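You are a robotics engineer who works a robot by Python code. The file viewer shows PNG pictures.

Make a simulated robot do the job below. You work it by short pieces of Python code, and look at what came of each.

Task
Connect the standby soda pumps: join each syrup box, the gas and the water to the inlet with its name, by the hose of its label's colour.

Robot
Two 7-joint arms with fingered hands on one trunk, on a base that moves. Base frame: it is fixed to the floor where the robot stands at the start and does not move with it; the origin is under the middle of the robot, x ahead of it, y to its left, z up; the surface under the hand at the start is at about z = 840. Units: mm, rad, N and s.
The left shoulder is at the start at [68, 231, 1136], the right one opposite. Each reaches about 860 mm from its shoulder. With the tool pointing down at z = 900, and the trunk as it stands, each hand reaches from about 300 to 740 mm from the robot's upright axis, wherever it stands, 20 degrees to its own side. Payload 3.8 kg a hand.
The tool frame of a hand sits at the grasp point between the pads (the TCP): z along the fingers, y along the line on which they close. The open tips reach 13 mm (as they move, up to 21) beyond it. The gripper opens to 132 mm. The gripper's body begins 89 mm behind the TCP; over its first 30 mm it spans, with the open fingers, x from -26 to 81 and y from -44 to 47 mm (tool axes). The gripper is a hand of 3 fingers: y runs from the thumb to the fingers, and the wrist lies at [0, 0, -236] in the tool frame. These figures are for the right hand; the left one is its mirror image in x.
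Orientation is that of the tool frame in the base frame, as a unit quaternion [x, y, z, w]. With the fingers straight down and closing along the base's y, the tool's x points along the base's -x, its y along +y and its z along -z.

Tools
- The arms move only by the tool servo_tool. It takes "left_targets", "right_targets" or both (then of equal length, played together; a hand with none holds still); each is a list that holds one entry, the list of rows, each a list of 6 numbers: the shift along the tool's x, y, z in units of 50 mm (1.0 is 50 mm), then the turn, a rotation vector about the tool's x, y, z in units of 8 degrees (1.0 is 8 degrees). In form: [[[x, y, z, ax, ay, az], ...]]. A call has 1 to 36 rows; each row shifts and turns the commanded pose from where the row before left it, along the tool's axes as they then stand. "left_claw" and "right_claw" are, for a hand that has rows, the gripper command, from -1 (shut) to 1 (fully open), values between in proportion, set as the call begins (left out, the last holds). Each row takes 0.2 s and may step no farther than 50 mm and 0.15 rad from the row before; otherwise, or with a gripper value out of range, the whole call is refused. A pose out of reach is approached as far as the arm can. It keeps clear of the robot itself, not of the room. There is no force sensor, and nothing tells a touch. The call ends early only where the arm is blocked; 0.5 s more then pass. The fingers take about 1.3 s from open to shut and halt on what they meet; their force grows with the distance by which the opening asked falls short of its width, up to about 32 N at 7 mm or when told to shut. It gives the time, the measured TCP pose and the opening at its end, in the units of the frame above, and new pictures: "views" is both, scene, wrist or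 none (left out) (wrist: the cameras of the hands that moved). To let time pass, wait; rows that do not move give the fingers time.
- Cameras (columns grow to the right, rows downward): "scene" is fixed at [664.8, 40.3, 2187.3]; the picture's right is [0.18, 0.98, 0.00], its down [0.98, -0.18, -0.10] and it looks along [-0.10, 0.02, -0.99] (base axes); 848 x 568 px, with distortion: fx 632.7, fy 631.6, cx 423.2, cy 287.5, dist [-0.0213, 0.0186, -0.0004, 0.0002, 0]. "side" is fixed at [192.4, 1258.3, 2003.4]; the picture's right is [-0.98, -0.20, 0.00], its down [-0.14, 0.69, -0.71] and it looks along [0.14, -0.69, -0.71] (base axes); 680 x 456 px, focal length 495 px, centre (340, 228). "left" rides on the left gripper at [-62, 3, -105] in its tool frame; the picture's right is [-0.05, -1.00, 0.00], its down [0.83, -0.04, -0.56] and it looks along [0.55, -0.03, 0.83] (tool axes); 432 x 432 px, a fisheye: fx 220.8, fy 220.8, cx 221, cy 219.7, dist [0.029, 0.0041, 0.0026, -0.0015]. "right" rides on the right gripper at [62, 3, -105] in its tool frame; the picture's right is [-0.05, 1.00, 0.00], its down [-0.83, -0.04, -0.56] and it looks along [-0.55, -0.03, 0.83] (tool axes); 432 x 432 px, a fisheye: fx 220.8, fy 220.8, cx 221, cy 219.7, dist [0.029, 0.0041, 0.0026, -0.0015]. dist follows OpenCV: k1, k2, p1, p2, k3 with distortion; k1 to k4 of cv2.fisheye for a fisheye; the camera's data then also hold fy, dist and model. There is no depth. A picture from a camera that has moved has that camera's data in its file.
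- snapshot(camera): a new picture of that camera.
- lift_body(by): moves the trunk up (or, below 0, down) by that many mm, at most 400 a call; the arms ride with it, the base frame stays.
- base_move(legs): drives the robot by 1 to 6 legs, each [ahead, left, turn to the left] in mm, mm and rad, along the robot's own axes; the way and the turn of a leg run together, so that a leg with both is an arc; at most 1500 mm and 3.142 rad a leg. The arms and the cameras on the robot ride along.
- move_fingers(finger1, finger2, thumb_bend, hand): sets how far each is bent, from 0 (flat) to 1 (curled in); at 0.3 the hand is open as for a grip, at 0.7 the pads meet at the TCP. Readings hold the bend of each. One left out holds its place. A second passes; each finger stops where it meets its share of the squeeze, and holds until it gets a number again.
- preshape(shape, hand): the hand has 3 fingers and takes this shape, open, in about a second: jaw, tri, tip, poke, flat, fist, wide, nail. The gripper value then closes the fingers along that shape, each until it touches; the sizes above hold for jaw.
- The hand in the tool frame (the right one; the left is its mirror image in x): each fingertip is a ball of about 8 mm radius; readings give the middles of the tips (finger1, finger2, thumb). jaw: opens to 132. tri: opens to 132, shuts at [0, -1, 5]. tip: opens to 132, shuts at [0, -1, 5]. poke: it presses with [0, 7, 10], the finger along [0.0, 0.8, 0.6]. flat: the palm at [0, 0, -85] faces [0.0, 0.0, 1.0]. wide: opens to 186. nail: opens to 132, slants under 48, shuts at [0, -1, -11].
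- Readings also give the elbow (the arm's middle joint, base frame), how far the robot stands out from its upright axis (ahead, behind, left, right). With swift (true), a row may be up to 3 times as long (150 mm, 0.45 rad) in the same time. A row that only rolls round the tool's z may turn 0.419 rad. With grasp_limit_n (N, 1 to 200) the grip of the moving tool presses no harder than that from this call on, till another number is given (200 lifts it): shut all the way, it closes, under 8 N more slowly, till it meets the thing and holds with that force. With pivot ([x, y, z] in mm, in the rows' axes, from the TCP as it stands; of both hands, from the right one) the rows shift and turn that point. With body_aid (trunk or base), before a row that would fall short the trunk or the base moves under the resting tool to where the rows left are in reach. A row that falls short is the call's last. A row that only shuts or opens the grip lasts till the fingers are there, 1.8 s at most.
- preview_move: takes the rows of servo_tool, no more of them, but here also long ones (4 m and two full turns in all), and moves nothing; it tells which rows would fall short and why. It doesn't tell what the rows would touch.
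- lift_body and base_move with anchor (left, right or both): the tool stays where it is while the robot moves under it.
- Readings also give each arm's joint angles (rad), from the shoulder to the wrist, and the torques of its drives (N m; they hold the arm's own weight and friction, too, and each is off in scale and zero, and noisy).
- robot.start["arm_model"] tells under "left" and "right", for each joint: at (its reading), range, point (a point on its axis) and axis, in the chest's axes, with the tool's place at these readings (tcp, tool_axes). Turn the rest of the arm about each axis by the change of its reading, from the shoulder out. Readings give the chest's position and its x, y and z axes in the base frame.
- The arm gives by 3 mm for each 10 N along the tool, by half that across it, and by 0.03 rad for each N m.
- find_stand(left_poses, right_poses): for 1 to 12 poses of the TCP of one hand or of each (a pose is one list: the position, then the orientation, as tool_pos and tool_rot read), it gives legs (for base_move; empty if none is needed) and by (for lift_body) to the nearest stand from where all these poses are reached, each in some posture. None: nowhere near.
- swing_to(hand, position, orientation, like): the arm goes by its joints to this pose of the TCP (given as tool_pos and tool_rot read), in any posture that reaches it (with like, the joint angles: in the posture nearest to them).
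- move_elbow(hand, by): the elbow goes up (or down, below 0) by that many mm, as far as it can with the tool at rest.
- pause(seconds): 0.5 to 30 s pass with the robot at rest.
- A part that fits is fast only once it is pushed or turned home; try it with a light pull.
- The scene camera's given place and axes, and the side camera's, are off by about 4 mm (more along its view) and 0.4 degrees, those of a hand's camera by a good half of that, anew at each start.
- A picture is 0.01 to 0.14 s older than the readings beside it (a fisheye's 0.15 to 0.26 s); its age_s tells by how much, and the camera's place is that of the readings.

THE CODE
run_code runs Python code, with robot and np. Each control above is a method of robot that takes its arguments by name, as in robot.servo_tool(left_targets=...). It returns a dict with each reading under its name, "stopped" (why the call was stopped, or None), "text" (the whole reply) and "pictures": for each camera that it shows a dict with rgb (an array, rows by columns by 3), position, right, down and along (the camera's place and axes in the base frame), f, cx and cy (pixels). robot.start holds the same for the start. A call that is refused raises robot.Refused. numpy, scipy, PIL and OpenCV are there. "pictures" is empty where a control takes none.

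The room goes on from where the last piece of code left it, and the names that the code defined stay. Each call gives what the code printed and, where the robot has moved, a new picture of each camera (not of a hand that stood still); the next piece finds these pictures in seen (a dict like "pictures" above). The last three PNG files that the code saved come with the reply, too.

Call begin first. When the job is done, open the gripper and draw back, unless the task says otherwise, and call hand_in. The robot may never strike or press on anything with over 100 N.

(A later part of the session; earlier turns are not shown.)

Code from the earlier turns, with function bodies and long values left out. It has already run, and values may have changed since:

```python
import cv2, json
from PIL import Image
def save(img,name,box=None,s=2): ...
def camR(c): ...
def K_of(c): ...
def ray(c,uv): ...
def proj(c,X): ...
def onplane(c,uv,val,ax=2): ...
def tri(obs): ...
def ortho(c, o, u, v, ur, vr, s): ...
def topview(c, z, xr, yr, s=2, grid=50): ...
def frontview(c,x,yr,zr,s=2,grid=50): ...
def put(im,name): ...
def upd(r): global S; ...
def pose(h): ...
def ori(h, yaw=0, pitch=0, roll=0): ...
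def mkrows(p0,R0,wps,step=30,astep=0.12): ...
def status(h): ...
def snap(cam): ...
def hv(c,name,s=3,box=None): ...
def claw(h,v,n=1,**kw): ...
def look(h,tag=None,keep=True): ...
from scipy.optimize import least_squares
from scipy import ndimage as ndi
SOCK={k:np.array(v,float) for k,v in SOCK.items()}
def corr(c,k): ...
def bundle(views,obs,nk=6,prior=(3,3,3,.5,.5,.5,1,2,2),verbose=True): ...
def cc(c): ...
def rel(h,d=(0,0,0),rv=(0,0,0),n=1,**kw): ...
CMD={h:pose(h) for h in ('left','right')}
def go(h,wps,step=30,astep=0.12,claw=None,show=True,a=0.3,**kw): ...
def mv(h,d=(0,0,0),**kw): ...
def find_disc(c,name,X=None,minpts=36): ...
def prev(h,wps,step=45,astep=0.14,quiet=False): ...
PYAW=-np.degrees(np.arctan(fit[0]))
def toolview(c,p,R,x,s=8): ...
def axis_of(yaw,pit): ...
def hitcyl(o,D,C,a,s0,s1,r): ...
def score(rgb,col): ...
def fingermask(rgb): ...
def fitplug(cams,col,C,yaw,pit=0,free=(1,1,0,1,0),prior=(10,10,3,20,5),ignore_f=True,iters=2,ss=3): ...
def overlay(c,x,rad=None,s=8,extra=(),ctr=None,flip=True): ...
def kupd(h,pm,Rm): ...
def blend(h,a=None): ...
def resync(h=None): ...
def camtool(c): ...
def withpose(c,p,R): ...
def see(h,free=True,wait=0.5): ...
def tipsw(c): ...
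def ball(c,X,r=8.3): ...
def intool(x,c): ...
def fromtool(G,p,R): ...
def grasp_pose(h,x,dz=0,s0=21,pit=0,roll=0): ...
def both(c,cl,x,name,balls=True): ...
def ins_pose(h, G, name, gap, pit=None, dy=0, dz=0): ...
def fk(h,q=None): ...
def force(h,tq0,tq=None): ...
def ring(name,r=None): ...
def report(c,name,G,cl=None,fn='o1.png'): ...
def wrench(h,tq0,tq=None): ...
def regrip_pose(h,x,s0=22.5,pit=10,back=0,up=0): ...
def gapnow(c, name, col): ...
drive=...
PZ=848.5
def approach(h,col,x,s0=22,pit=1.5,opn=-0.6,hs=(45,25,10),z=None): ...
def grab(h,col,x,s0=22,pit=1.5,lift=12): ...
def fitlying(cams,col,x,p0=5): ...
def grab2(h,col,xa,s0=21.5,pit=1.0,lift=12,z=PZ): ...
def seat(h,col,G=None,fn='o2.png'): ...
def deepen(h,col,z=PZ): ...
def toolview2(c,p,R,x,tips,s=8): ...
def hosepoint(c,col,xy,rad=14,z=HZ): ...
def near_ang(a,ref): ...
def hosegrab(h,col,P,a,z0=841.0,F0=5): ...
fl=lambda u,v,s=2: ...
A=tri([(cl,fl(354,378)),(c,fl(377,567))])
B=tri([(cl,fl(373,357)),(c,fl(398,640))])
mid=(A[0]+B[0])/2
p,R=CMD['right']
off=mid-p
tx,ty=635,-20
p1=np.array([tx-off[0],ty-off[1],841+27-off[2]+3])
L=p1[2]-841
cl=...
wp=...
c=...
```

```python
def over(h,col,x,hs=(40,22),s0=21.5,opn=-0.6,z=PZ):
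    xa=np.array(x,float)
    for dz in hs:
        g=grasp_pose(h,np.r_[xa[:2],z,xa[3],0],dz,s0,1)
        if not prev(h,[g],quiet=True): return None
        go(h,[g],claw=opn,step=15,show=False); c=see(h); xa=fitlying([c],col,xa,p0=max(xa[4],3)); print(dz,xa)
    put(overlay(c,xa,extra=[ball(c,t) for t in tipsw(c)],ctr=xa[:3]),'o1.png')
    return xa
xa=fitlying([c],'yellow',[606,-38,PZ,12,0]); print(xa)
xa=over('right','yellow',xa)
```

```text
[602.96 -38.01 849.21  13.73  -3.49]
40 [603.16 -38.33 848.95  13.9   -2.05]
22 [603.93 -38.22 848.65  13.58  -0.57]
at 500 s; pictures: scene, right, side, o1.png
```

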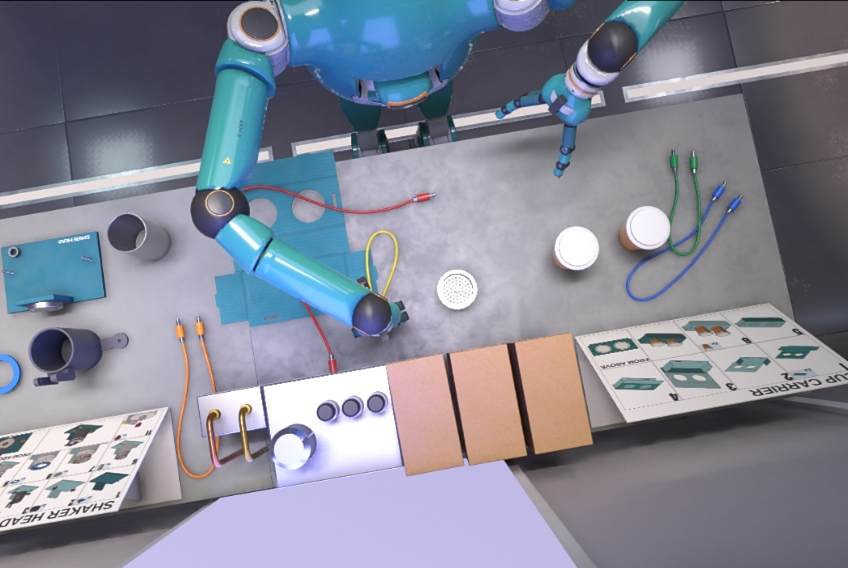

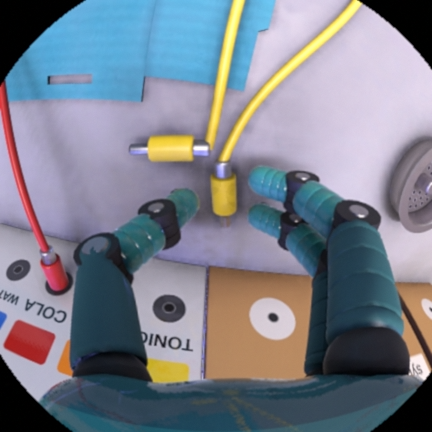

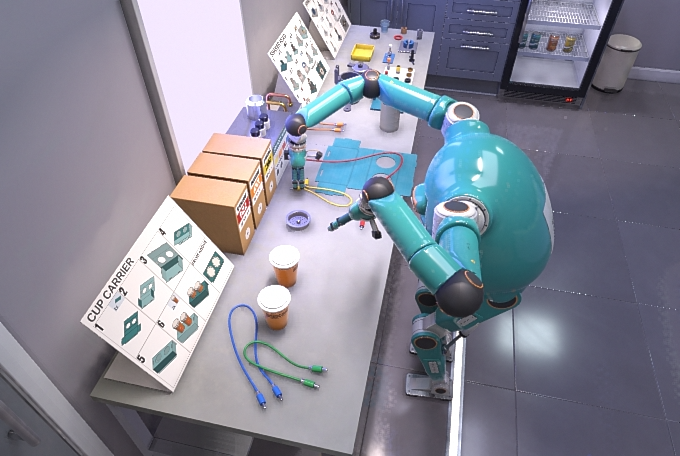

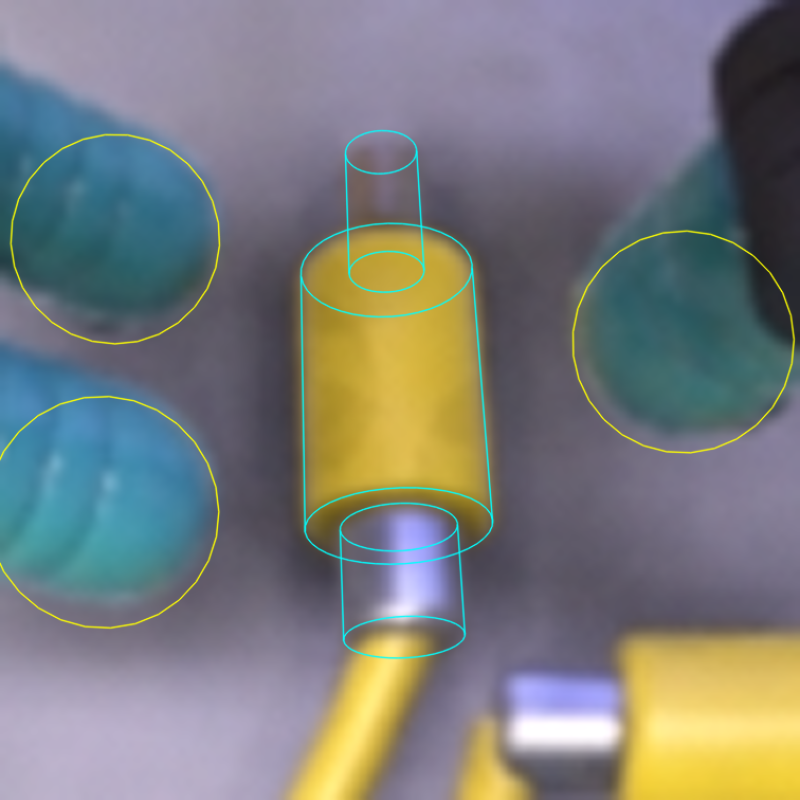

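```python
def grab(h,col,xa,s0=21.5,pit=0.5,lift=12,z=PZ):
    x=np.r_[xa[:2],z,xa[3],0]
    go(h,[grasp_pose(h,x,8,s0,pit)],step=6,show=False); c=see(h); x=fitplug([c],col,x[:3],x[3])
    go(h,[grasp_pose(h,x,3,s0,pit)],step=5,show=False); c=see(h); tq=c['tq']
    for dz in (0.5,-1,-2,-3,-4):
        go(h,[grasp_pose(h,x,dz,s0,pit)],step=3,a=0,show=False); c=see(h,free=False); F=force(h,tq)
        if F[2]<-3: break
    print('down',dz,'F',F,'z',c['tp'][0][2].round(1))
    claw(h,-1,n=5,grasp_limit_n=6)
    mv(h,(0,0,lift),step=4,a=0,show=False); claw(h,-1,n=2,grasp_limit_n=12)
    return seat(h,col)
def seat(h,col,G=None,fn='o2.png'):
    c=see(h); G=G or (np.array([-8.8,-0.5,6.2]),np.array([-1,-0.05,-0.01])/np.hypot(1,0.05))
    x=fromtool(G,*c['tp']); xf=fitplug([c],col,x[:3],x[3],x[4],free=(1,1,0,1,1),prior=(5,5,3,10,10))
    x=fitplug([c],col,x[:3],x[3],x[4],free=(1,1,0,1,0)); G=intool(x,c)
    print('seat',G[0],'yaw in hand',np.degrees(np.arctan2(-G[1][1],-G[1][0])).round(1),'pitch used/free',x[4].round(1),xf[4].round(1),'tips y',c['tips'][:,1])
    put(overlay(c,x,ctr=x[:3]),fn); return G
def line_up(h,name,col,G,via=()):
    wp=list(via)+[ins_pose(h,G,name,28,pit=0)]
    if not prev(h,wp,quiet=True): return None
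    go(h,wp,step=8,astep=0.07,show=False); G=seat(h,col,G)
    offs=[]
    for gap in (24,19,14):
        go(h,[ins_pose(h,G,name,gap,pit=0)],step=4,show=False); c=see(h); o=find_disc(c,name,minpts=22)
        if o: offs.append(o[1]-SOCK[name]); print(gap,offs[-1],round(o[2],1))
    off=np.mean(offs[-2:],0); dy,dz=off[1]+0.1,off[2]-1.0
    go(h,[ins_pose(h,G,name,5,pit=0,dy=dy,dz=dz)],step=3,a=0,show=False); c=see(h); report(c,name,G)
    return G,dy,dz,c['tq']
G=grab('right','yellow',xa)
p,R=CMD['right']
LU=line_up('right','bTONIC','yellow',G,via=[([p[0],p[1]+10,897],R)]); print(LU)
```

```text
down -2 F [-0.01  0.43 -3.33] z 854.4
right w 11.7 bend [0.67, 0.66, 0.66] tips [[11.3, 12.9, 4.9], [-12.6, 14.1, 5.4], [-0.8, -13.7, 4.2]]
right w 11.3 bend [0.68, 0.67, 0.67] tips [[11.3, 11.5, 5.4], [-12.6, 14.1, 5.4], [-0.1, -13.5, 3.9]]
seat [-8.81 -0.12  6.2 ] yaw in hand 4.4 pitch used/free 1.1 -0.8 tips y [ 11.5  14.1 -13.5]
seat [-8.96  0.01  6.2 ] yaw in hand 3.1 pitch used/free 0.5 -0.0 tips y [ 11.5  14.1 -13.5]
24 [ 0.   -0.69  0.82] 19.2
19 [ 0.   -0.29  0.44] 19.2
14 [ 0.   -0.05  1.27] 19.1
((array([-8.96,  0.01,  6.2 ]), array([-1.  , -0.05, -0.01])), np.float64(-0.06870736004414066), np.float64(-0.14490797113228382), array([21.19,  4.49,  5.79, -2.54, -0.1 , -0.07, -0.03]))
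at 518 s; pictures: scene, right, side, o2.png, o1.png
```

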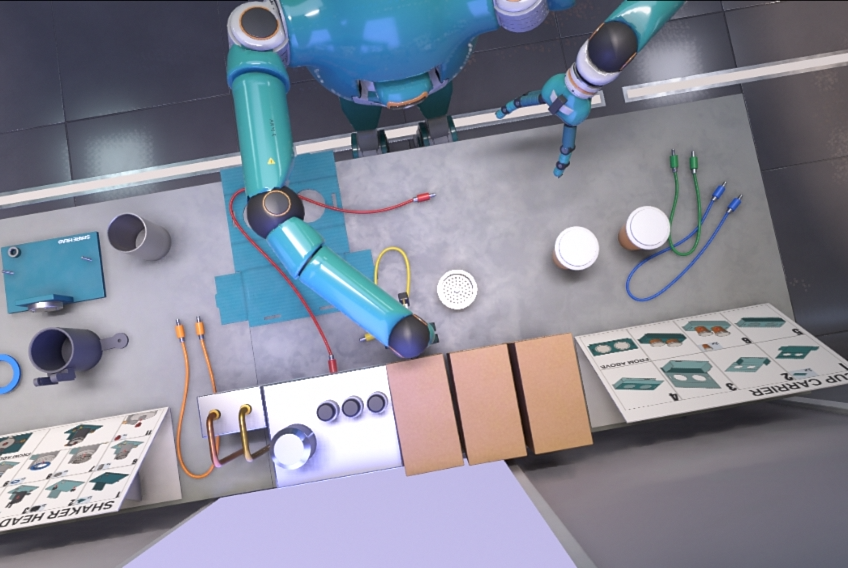

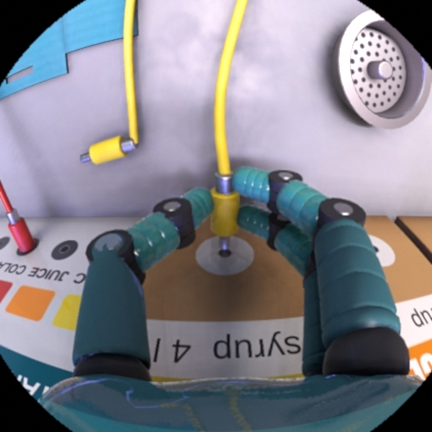

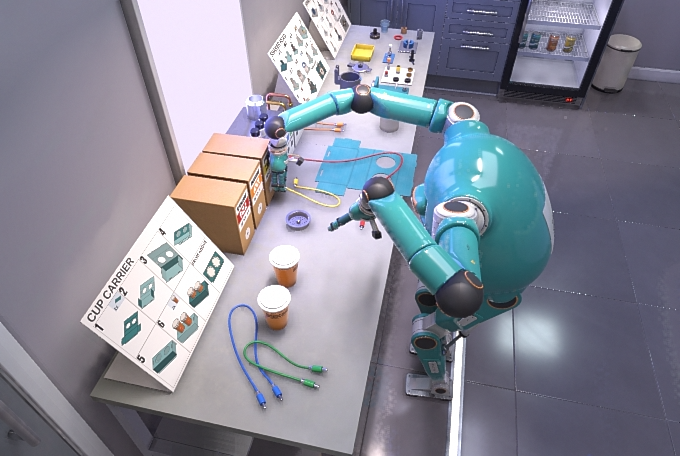

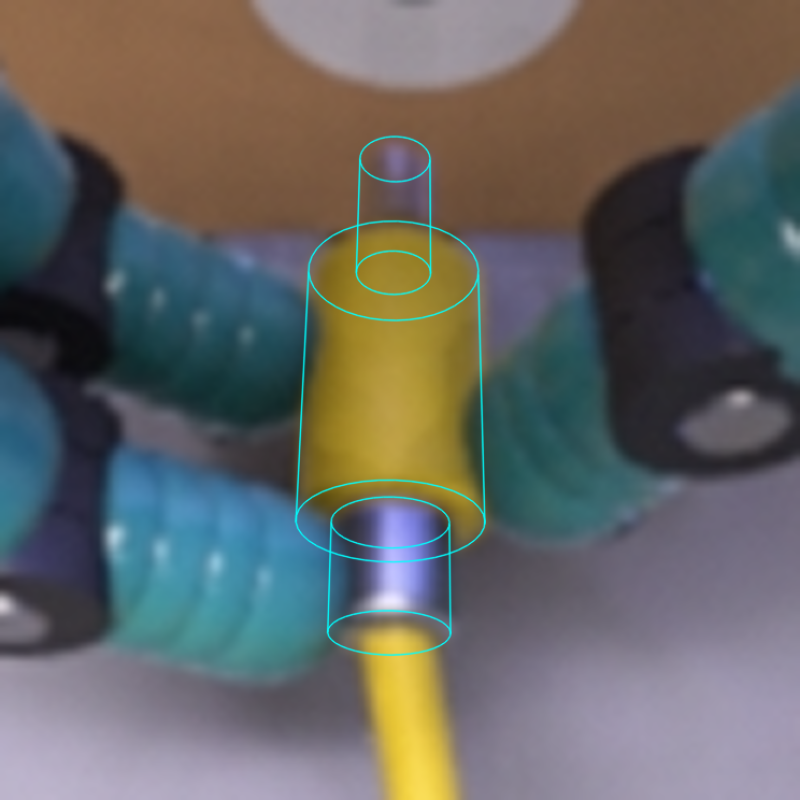

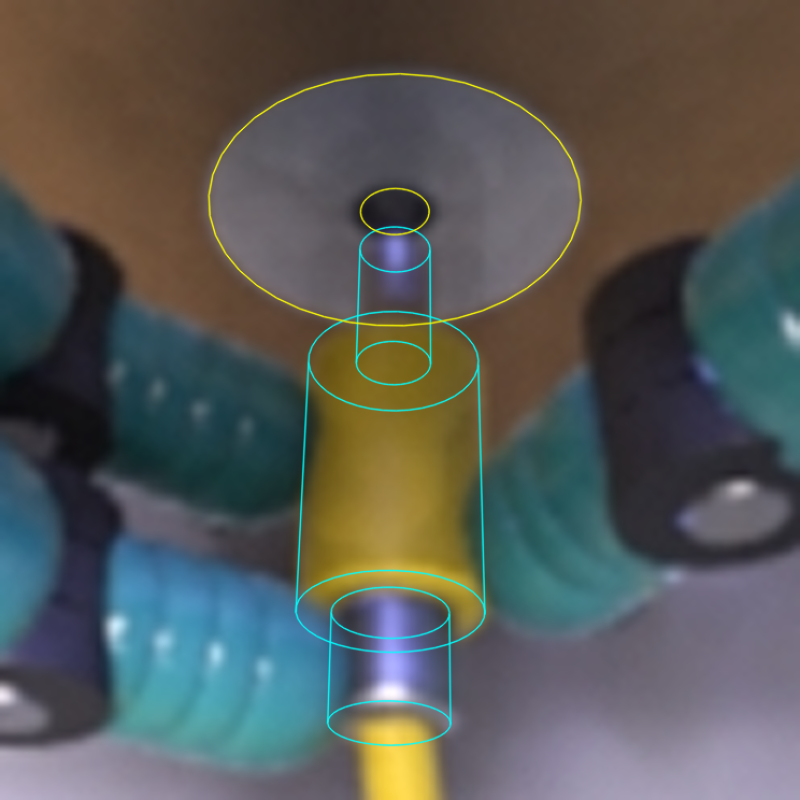

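```python
def feed(h,name,col,LU):
    G,dy,dz,tq0=LU
    for gap,pit in ((2,0.5),(0,1),(-2,1.5),(-4,2),(-6,2.5),(-8,3),(-10,3.5),(-12,4),(-14,4.5),(-16,5)):
        go(h,[ins_pose(h,G,name,gap,pit=pit,dy=dy,dz=dz+0.2*pit)],step=2,a=0,show=False)
        c=see(h,free=False); F=force(h,tq0); print(gap,'F',F,'dev',c['tp'][0]-CMD[h][0])
        if gap>=-4 and np.linalg.norm(F)>4.5:
            report(c,name,G); go(h,[ins_pose(h,G,name,5,pit=0,dy=dy,dz=dz)],step=3,a=0,show=False); print('early force: backed off'); return None
        if F[0]>9.5: break
    report(c,name,G)
    return gap,pit,F
r=feed('right','bTONIC','yellow',LU); print(r)
```

```text
2 F [ 0.05  0.22 -0.15] dev [ 1.06 -0.64  0.49]
0 F [0.05 0.25 0.01] dev [ 0.92 -0.01  0.46]
-2 F [0.25 0.3  0.31] dev [ 0.59 -1.21  0.35]
-4 F [ 1.99 -0.83  0.48] dev [-1.39  0.25  0.08]
-6 F [ 2.23 -0.74 -0.31] dev [-0.73 -0.26  0.67]
-8 F [ 4.74 -1.15 -0.14] dev [-0.93  0.27  1.44]
-10 F [ 4.03 -0.98  0.57] dev [-0.44 -0.88  0.15]
-12 F [ 5.62 -0.43  0.29] dev [-2.05  0.21  0.94]
-14 F [ 7.47 -1.21  0.22] dev [-3.45  0.28  1.28]
-16 F [ 9.98 -0.75  0.46] dev [-4.5   0.97  0.5 ]
(-16, 5, array([ 9.98, -0.75,  0.46]))
at 529 s; pictures: scene, right, side, o1.png
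```

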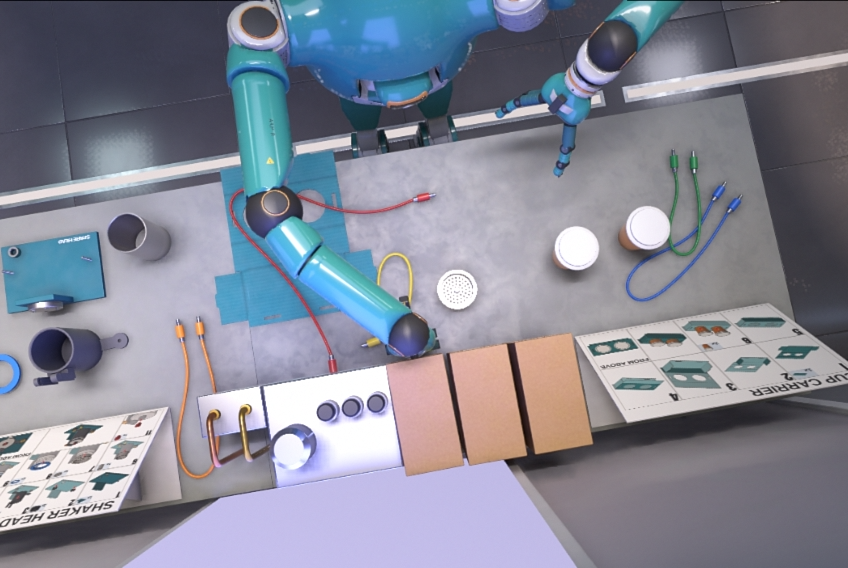

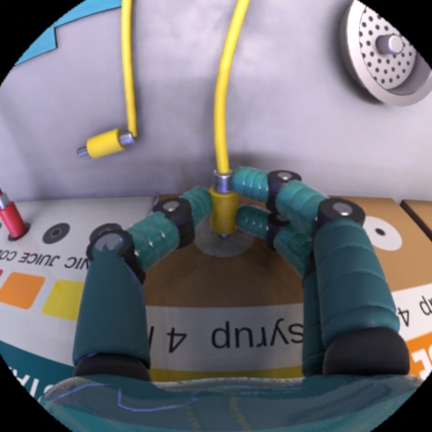

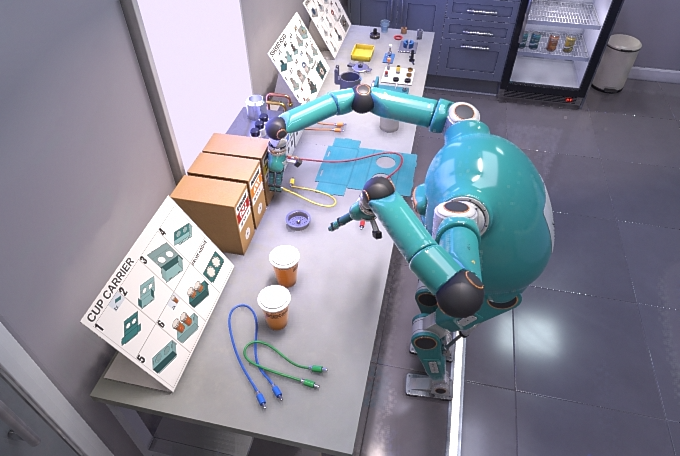

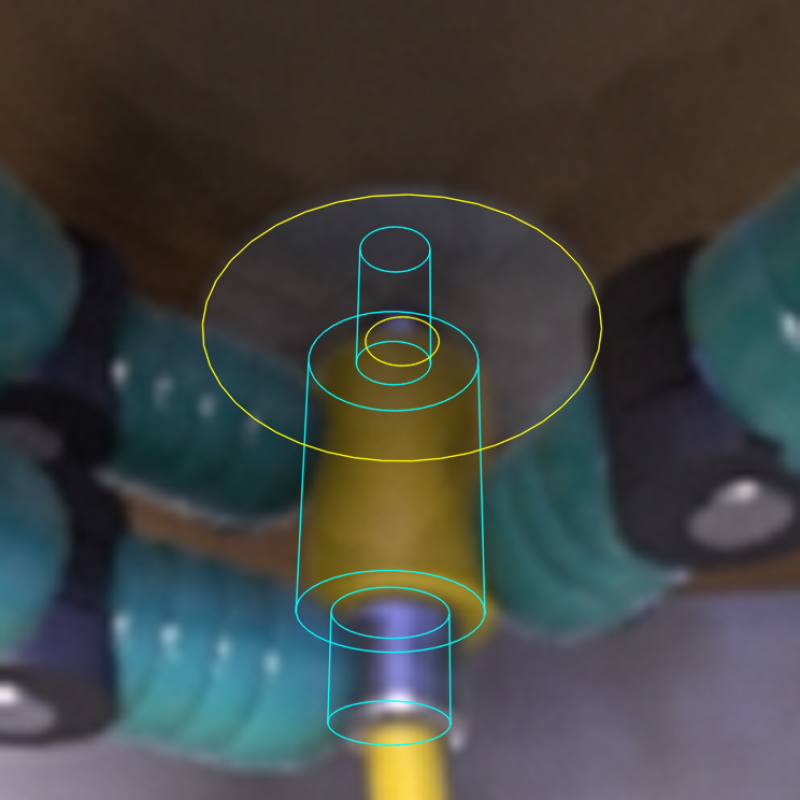

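```python
STRICT=[False]
def score(rgb,col):
    f=rgb.astype(float); R,G,B=f[...,0],f[...,1],f[...,2]; m=f.max(2)+20
    if STRICT[0]:
        if col=='yellow': return np.clip(((np.minimum(R,G)-B)/m-0.2)/0.2,0,1)
        if col=='orange': return np.clip(((R-B)/m-0.42)/0.16,0,1)
        if col=='red': return np.clip(((R-np.maximum(G,B*0.9))/m-0.25)/0.2,0,1)
    if col=='red': s=(R-np.maximum(G,B*0.9))/m/0.45
    elif col=='orange': s=(R-B)/m/0.5
    elif col=='yellow': s=(np.minimum(R,G)-B)/m/0.35
    elif col=='green': s=(G-np.maximum(R,B))/m/0.25
    elif col=='blue': s=(B-np.maximum(R,G))/m/0.35
    return np.clip(s*1.3-0.15,0,1)
def gapnow(c,name,col,g0=1.5):
    o=find_disc(c,name,minpts=14)
    X=o[1] if o else SOCK[name]
    STRICT[0]=name[0]=='b'
    x=fitplug([c],col,X-(13+g0)*axis_of(PYAW,0),PYAW,0,free=(1,1,0,1,0),prior=(5,3,3,5,5)); STRICT[0]=False
    return float(round(X[0]-x[0]-13,1)),o is not None,x,X
def letgo(h,name,col,back=4,g0=3):
    n=axis_of(PYAW,0)
    mv(h,-back*n,step=2,a=0,show=False); claw(h,-0.63,n=4)
    mv(h,(-4,0,0),a=0,show=False); p,R=CMD[h]; go(h,[(p+[-8,0,32],ori(h,PYAW+3,10))],step=8,show=False)
    c=see(h); g=gapnow(c,name,col,g0); print('gap',g[:2],g[2],g[3]-SOCK[name])
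    put(overlay(c,g[2],ctr=g[2][:3],extra=[ring(name)+g[3]-SOCK[name]]),'o1.png'); return g
def home(h,name,col,g,Fmax=15):
    xp=g[2].copy(); xp[2]=891.0; xp[0]+= (g[3][2]-891)*0.0; n=axis_of(PYAW,0)
    go(h,[regrip_pose(h,xp,up=12),regrip_pose(h,xp)],step=6,show=False)
    c=see(h); tq0=c['tq']
    claw(h,-1,n=4,grasp_limit_n=7); claw(h,-1,n=2,grasp_limit_n=25)
    base=CMD[h]; c=see(h,free=False); print('closed',force(h,tq0),gapnow(c,name,col,g[0])[:2]); d=0
    for d in np.arange(2,21,2):
        go(h,[(base[0]+d*n,base[1])],step=2,a=0,show=False)
        c=see(h,free=False); F=force(h,tq0); gg=gapnow(c,name,col); print(d,F,(c['tp'][0]-base[0]),gg[:2],intool(gg[2],c)[0][0].round(1))
        if F[0]>Fmax: break
    dm=d
    for d in np.arange(dm-6,dm-17,-1.5):
        go(h,[(base[0]+d*n,base[1])],step=3,a=0,show=False)
        c=see(h,free=False); F=force(h,tq0)
        if F[0]<-3: break
    print('pull',d,F,(c['tp'][0]-base[0]),gapnow(c,name,col)[:2])
    go(h,[(base[0]+dm*n,base[1])],step=2,a=0,show=False); c=see(h,free=False); print('again',force(h,tq0),gapnow(c,name,col)[:2])
    return letgo(h,name,col,back=7,g0=0)
g=letgo('right','bTONIC','yellow')
Image.open('o1.png').save('o0.png')
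g=home('right','bTONIC','yellow',g)
```

```text
right w 22.1 bend [0.63, 0.63, 0.63] tips [[11.7, 20.3, 6.0], [-12.4, 20.2, 4.8], [0.0, -20.8, 4.7]]
gap (5.0, False) [661.41  14.76 891.    -0.67   0.  ] [0. 0. 0.]
right w 9.5 bend [0.67, 0.66, 0.67] tips [[12.3, 12.0, 6.3], [-12.0, 13.7, 5.1], [-0.1, -13.5, 3.3]]
right w 8.7 bend [0.68, 0.67, 0.67] tips [[11.9, 12.5, 4.4], [-12.0, 13.1, 5.2], [-0.3, -13.7, 4.6]]
closed [ 0.01  0.64 -0.15] (7.2, False)
2 [ 2.75 -0.28 -0.45] [-0.08  0.01 -0.25] (6.9, False) -7.7
4 [ 7.51 -0.39 -1.04] [0.13 0.73 0.47] (6.0, False) -8.3
6 [10.87 -0.95 -0.18] [1.59 1.16 0.79] (4.6, False) -8.2
8 [12.84 -0.82 -0.2 ] [ 2.21 -0.19  0.09] (4.7, False) -7.7
10 [10.53 -0.54 -1.48] [5.54 0.87 0.4 ] (0.9, False) -8.0
12 [12.23 -0.27 -2.18] [5.65 0.88 0.26] (0.9, False) -7.9
14 [15.88 -0.6  -0.79] [ 6.89  0.44 -0.13] (0.1, False) -7.6
pull 3.5 [-3.88  0.86 -2.08] [5.86 0.08 1.01] (-0.4, False)
again [14.89 -0.32 -1.22] (-0.5, False)
right w 26.4 bend [0.62, 0.62, 0.62] tips [[12.3, 20.7, 4.5], [-11.6, 21.2, 4.9], [0.0, -21.2, 4.0]]
gap (0.1, False) [666.28  14.93 891.     0.06   0.  ] [0. 0. 0.]
at 557 s; pictures: scene, right, side, o0.png, o1.png
```

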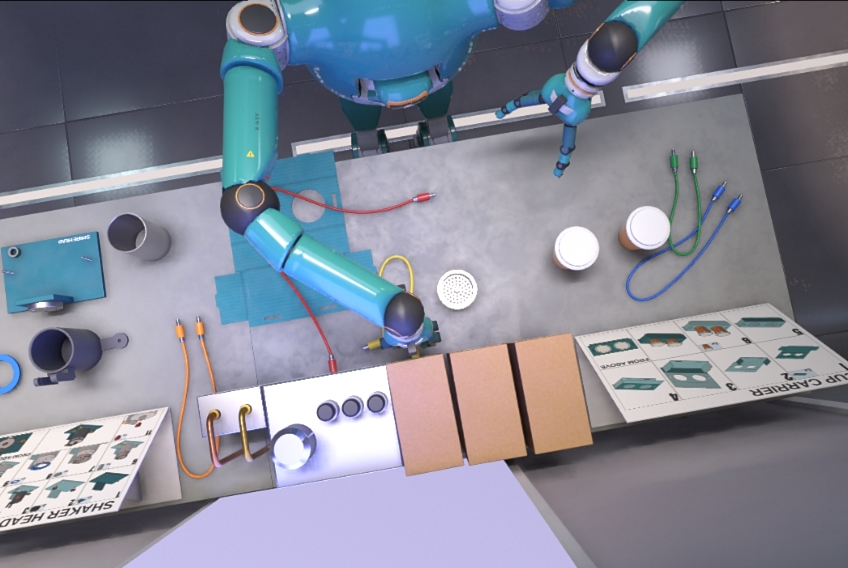

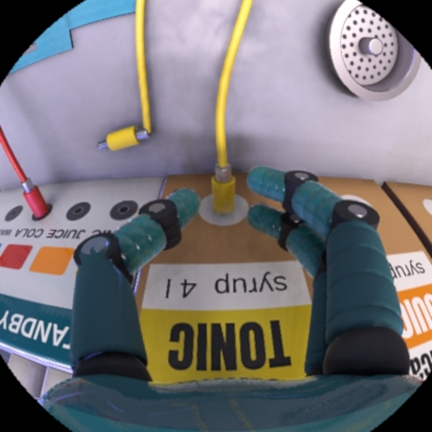

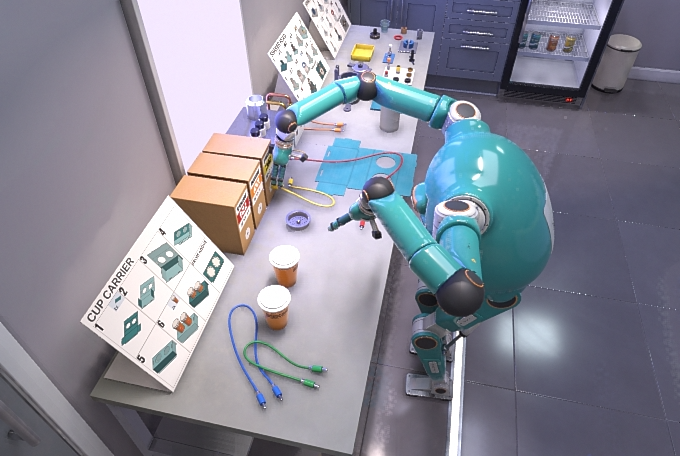

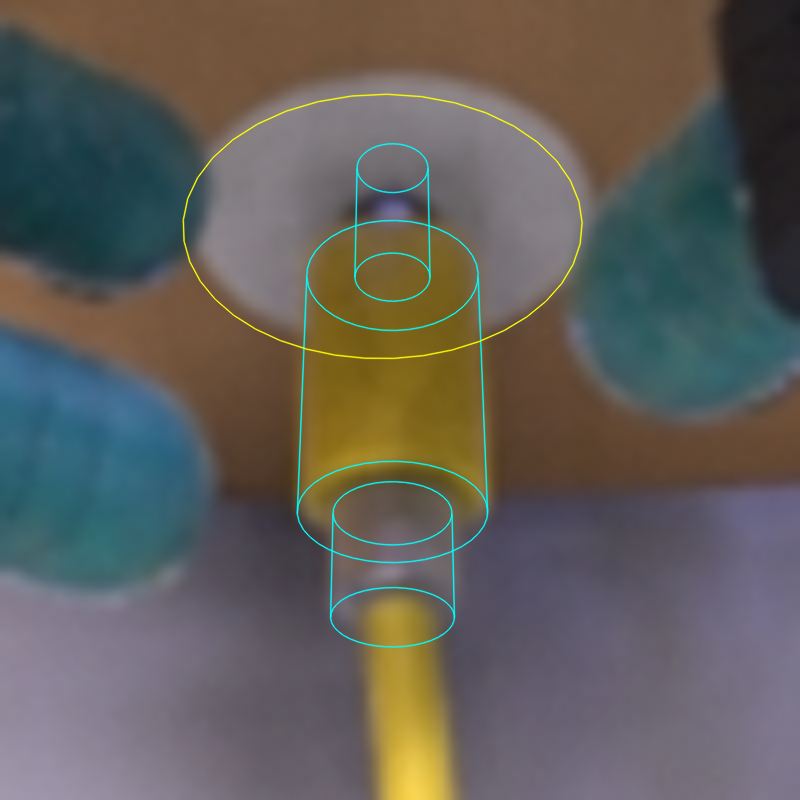

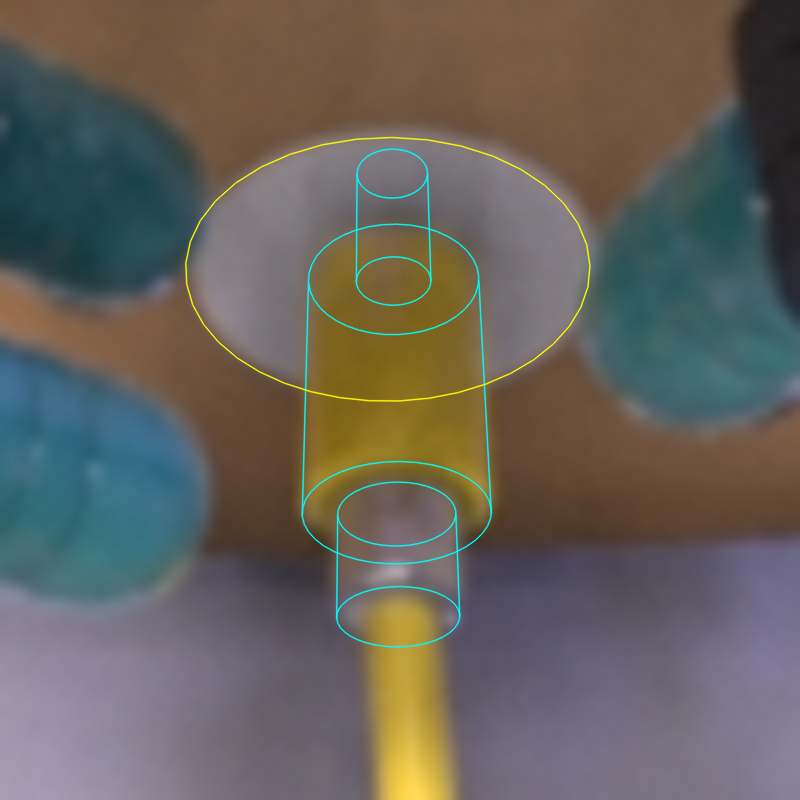

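```python
def find_disc(c,name,X=None,minpts=36):
    X=SOCK[name] if X is None else X
    white=name[0]=='b'; r0=19.2 if white else 12
    uv=proj(c,X)
    if not(10<uv[0]<422 and 10<uv[1]<422): return None
    s=4; W=r0+12
    for it in range(2):
        im=ortho(c,X,[0,-1,0],[0,0,-1],(-W,W),(-W,W),s).astype(float)
        g=400*(im[...,2]+5)/(im[...,0]+im[...,2]+10) if white else im[...,1]
        bad=ndi.binary_dilation(fingermask(im),iterations=4)
        if it==0 and minpts>30:
            R3=int((r0+3)*s); k=np.zeros((2*R3+1,)*2); rr=np.hypot(*(np.mgrid[:k.shape[0],:k.shape[1]]-R3))/s
            k[rr<r0]=1
            if not white: k=-k
            m=cv2.matchTemplate(g.astype(np.float32),k.astype(np.float32),cv2.TM_CCOEFF_NORMED)
            j,i=np.unravel_index(m.argmax(),m.shape)
            X=X+np.array([0,-((i+R3)/s-W),-((j+R3)/s-W)])
            if m.max()<0.55: return None
            continue
        pts=[]
        for a in np.arange(0,360,7.5):
            rs=np.arange(r0-4,r0+4,0.1)
            px=(W+rs*np.cos(np.radians(a)))*s; py=(W+rs*np.sin(np.radians(a)))*s
            if bad[py.astype(int),px.astype(int)].any(): continue
            v=ndi.map_coordinates(g,[py,px],order=1)
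            col=im[py.astype(int),px.astype(int)]; sat=(col.max(1)-col.min(1))/(col.max(1)+20)
            if sat[:8].mean()>0.25 or (not white and sat[-8:].mean()>0.25): continue
            if not white: v=-v
            d=-ndi.gaussian_filter1d(v,4,order=1); i=d.argmax()
            if v[:10].mean()-v[-10:].mean()>16 and 3<i<len(rs)-4: pts.append([rs[i]*np.cos(np.radians(a)),rs[i]*np.sin(np.radians(a))])
        if len(pts)<minpts: return None
        pts=np.array(pts)
        f=least_squares(lambda p:np.r_[np.hypot(pts[:,0]-p[0],pts[:,1]-p[1])-p[2],(p[2]-r0)*2],[0,0,r0],loss='soft_l1',f_scale=0.3)
        if np.median(np.abs(f.fun))>0.4: return None
        X=X+np.array([0,-f.x[0],-f.x[1]])
    return proj(c,X),X,f.x[2]
c=see('right'); print(gapnow(c,'bTONIC','yellow',0))
go('right',[([600,-20,970],ori('right',0,5)),([560,-45,930],ori('right',0,0))],claw=0)
c=see('right'); put(topview(c,846,(430,690),(-180,80),s=4,grid=20),'top.png')
```

```text
(0.5, True, array([665.9 ,  14.96, 891.73,   0.46,   0.  ]), array([679.38,  14.84, 891.73]))
right pos [559.  -45.  931.2] yaw/roll/pitch [ 0.11 -0.11  0.11] w 65.6 q [ 2.13  0.96 -1.61  1.51  1.86 -1.42 -0.61] elbow [364.7, -269.5, 1203.5] t 558.7
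at 559 s; pictures: scene, right, side, top.png
```

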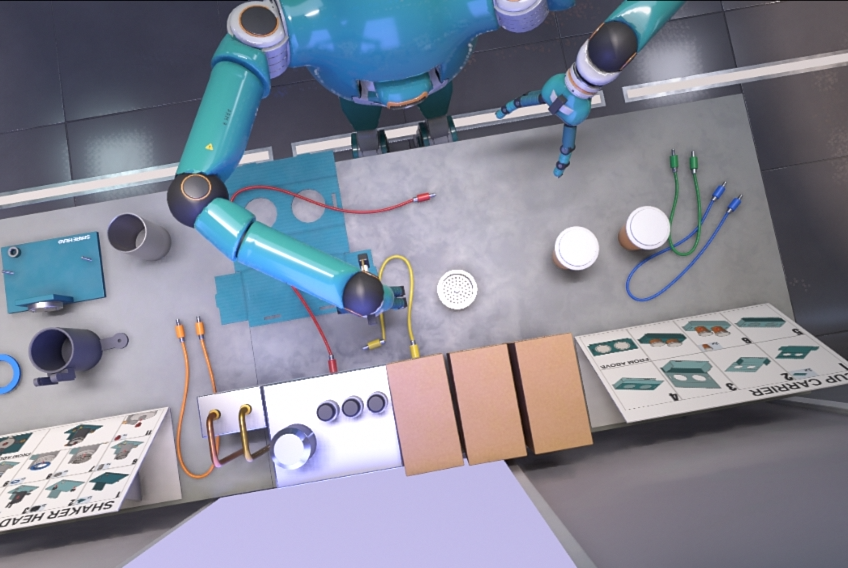

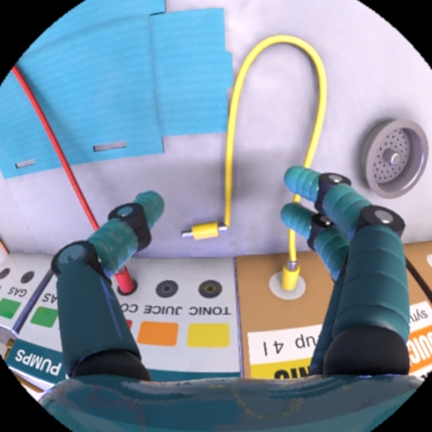

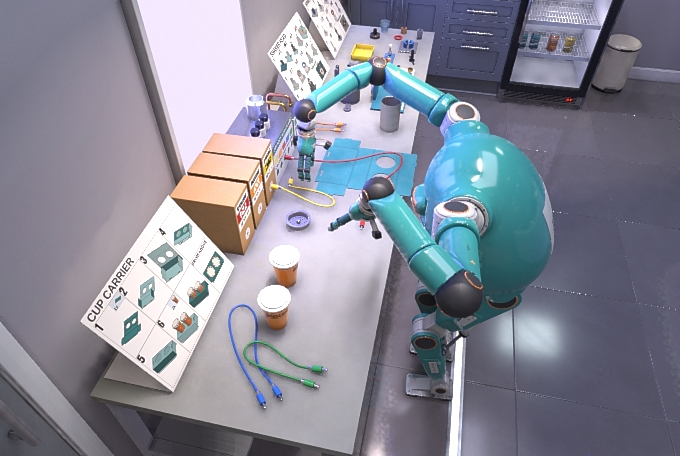

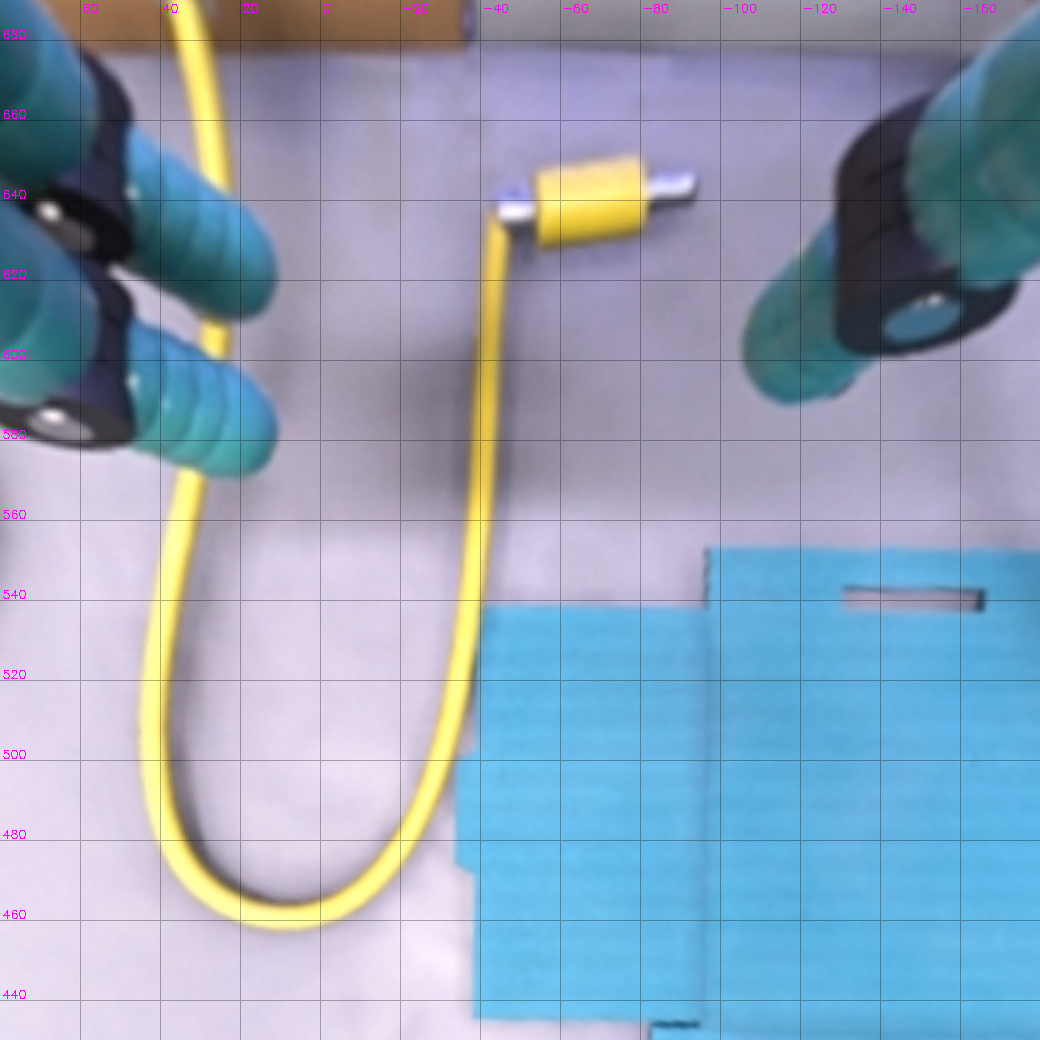

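```python
upd(robot.preshape(shape='nail',hand='right')); claw('right',-0.7,n=5)
o=hosepoint(c,'yellow',[600,-42]); print(o)
P,a=hosegrab('right','yellow',o[0],near_ang(o[1],0))
go('right',[([P[0]-8,P[1]-3,885],ori('right',a,0)),([P[0]-35,P[1]-8,882],ori('right',a,0)),([P[0]-55,P[1]-10,850],ori('right',a,0))],step=5)
claw('right',-0.66,n=5); mv('right',(0,0,70),step=10,show=False); upd(robot.preshape(shape='jaw',hand='right')); claw('right',-0.3,n=4)
c=see('right'); put(topview(c,846,(430,690),(-180,80),s=4,grid=20),'top.png')
```

```text
right w 20.3 bend [0.7, 0.7, 0.53] tips [[12.4, 18.1, -10.6], [-11.8, 18.0, -10.7], [0.3, -19.0, -12.0]]
(array([600.01, -41.78, 844.  ]), np.float64(176.37255777930034))
hose [599.98 -42.38 844.  ] -3.271706094762635
0 F [-0.45  0.17 -1.  ] z 841.6
-2 F [-0.34  0.4  -0.97] z 840.3
-3.5 F [-0.28  0.07 -0.96] z 837.2
-5 F [-0.56  0.11 -2.88] z 836.5
right w 0.0 bend [0.76, 0.76, 0.89] tips [[13.0, 5.8, -10.8], [-12.5, 4.8, -11.0], [0.5, -13.2, -11.9]]
w 0.0 [[ 11.5   5.5 -10.5]
 [-12.5   5.3 -10.1]
 [  0.  -12.6 -11.3]]
right pos [546.  -52.2 850.7] yaw/roll/pitch [-3.32  0.11 -0.  ] w 0.0 q [ 2.01  0.96 -1.67  1.58  1.76 -1.27 -0.5 ] elbow [368.9, -278.4, 1169.4] t 579.8
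right w 22.8 bend [0.68, 0.69, 0.53] tips [[11.5, 19.7, -11.8], [-11.8, 19.6, -10.5], [0.5, -21.0, -11.8]]
right w 46.6 bend [0.56, 0.56, 0.56] tips [[12.1, 30.0, 5.6], [-11.6, 31.0, 5.5], [-0.2, -31.5, 3.9]]
at 588 s; pictures: scene, right, side, o2.png, top.png
```

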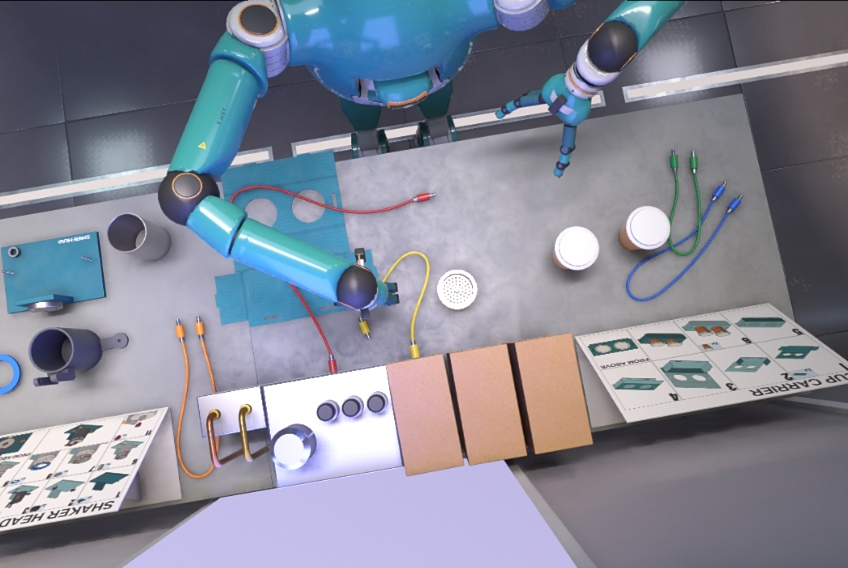

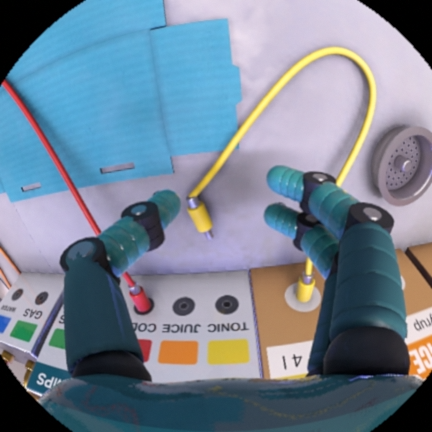

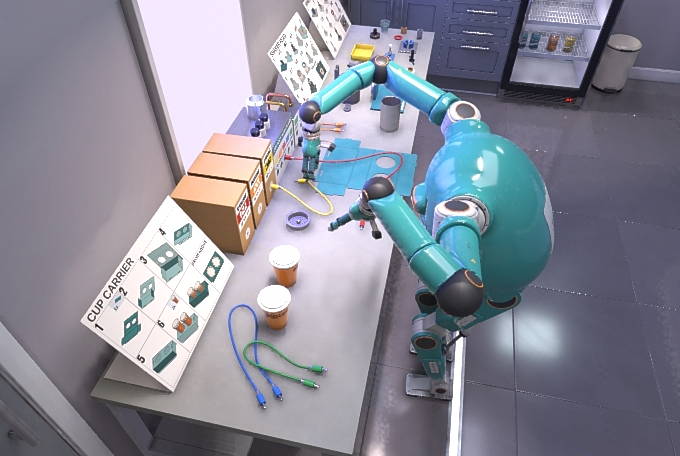

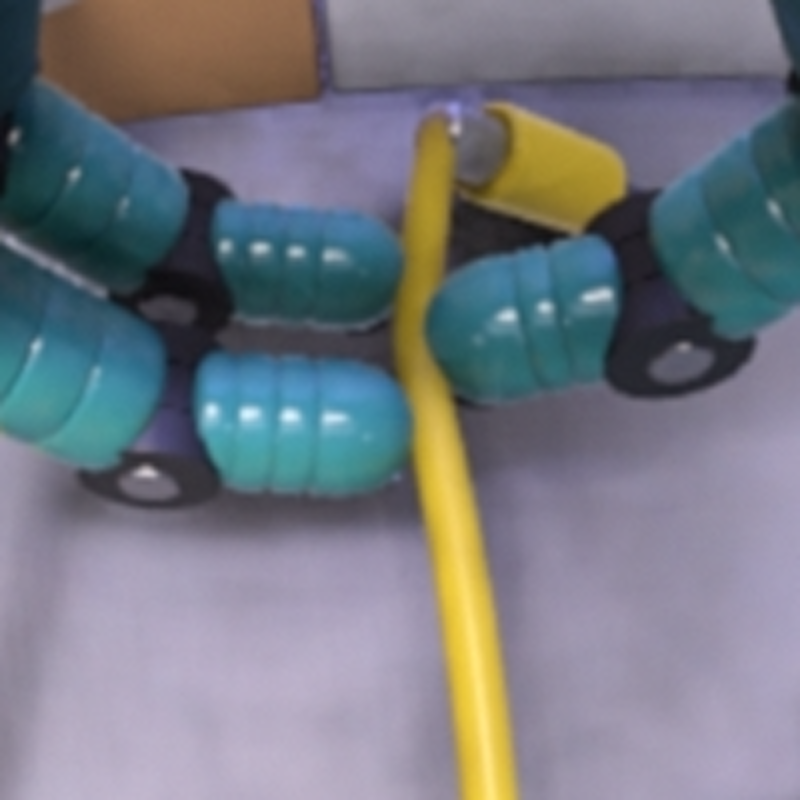

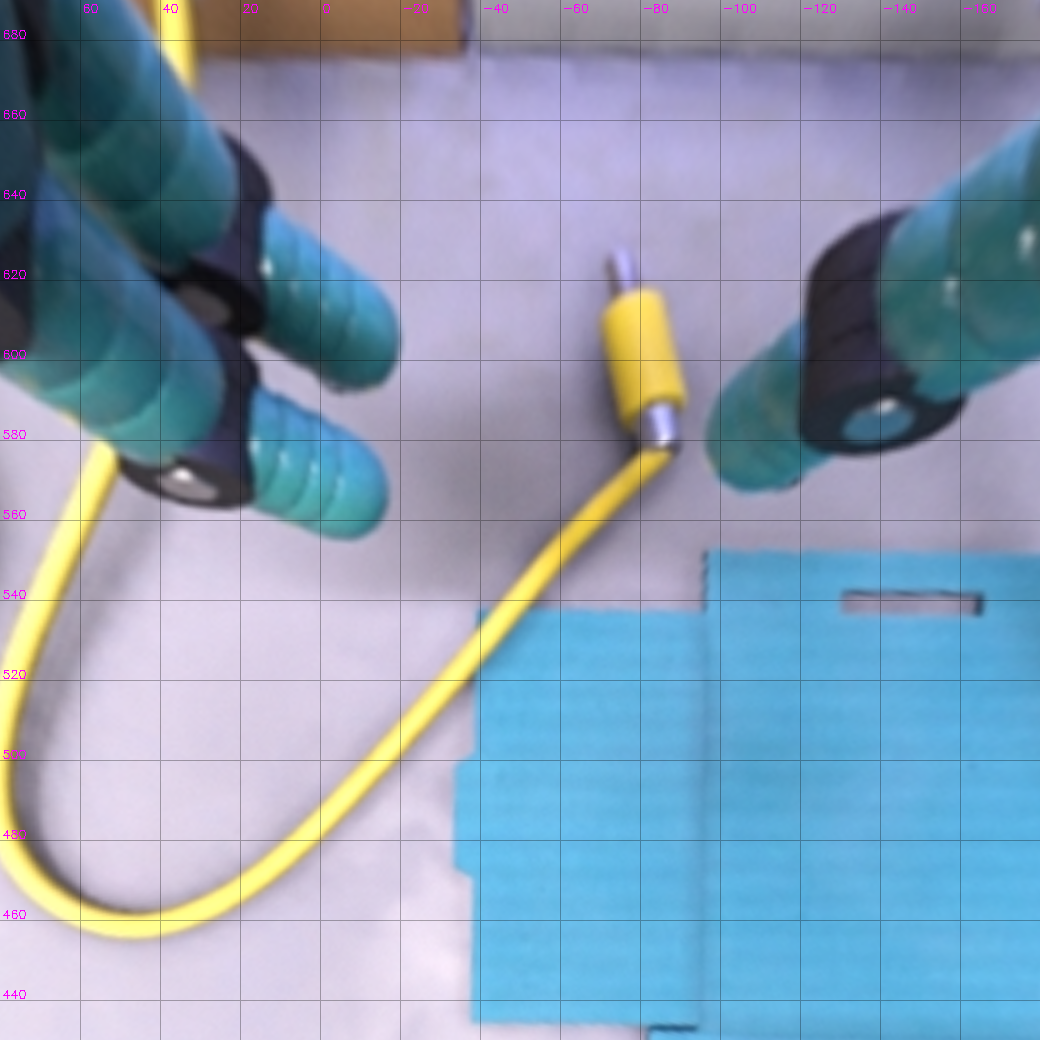

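```python
xa=fitlying([c],'yellow',[600,-81,PZ,14,0]); print(xa)
xa=over('right','yellow',xa,opn=-0.67)
if xa is not None and abs(xa[4])<4.5:
    G=grab('right','yellow',xa)
    p,R=CMD['right']
    LU=line_up('right','TONIC','yellow',G,via=[([p[0],p[1]+5,897],R)]); print(LU)
```

```text
[596.37 -79.92 849.64  11.69  -5.05]
40 [596.7  -80.04 848.83  13.02  -1.47]
22 [597.07 -80.38 849.05  12.68  -2.33]
down -1 F [ 0.23  0.39 -3.65] z 854.6
right w 9.8 bend [0.69, 0.67, 0.66] tips [[12.5, 9.6, 5.7], [-12.3, 13.4, 5.3], [0.6, -16.2, 4.3]]
right w 8.7 bend [0.69, 0.67, 0.66] tips [[12.1, 9.0, 5.8], [-11.8, 13.6, 5.6], [0.0, -15.1, 4.5]]
seat [-8.19 -1.63  6.19] yaw in hand -1.8 pitch used/free 1.1 -2.5 tips y [  9.   13.6 -15.1]
seat [-8.14 -1.48  6.19] yaw in hand -2.1 pitch used/free 0.6 -3.1 tips y [  8.5  13.6 -15.1]
24 [ 0.   -0.08  0.14] 11.9
19 [ 0.   -0.03  1.24] 11.9
14 [ 0.   -0.53  1.47] 11.8
((array([-8.14, -1.48,  6.19]), array([-1.  ,  0.04, -0.01])), np.float64(-0.17964380154638135), np.float64(0.35732108028821585), array([20.62,  4.2 ,  6.13, -2.21, -0.11, -0.02,  0.02]))
at 607 s; pictures: scene, right, side, o2.png, o1.png
```

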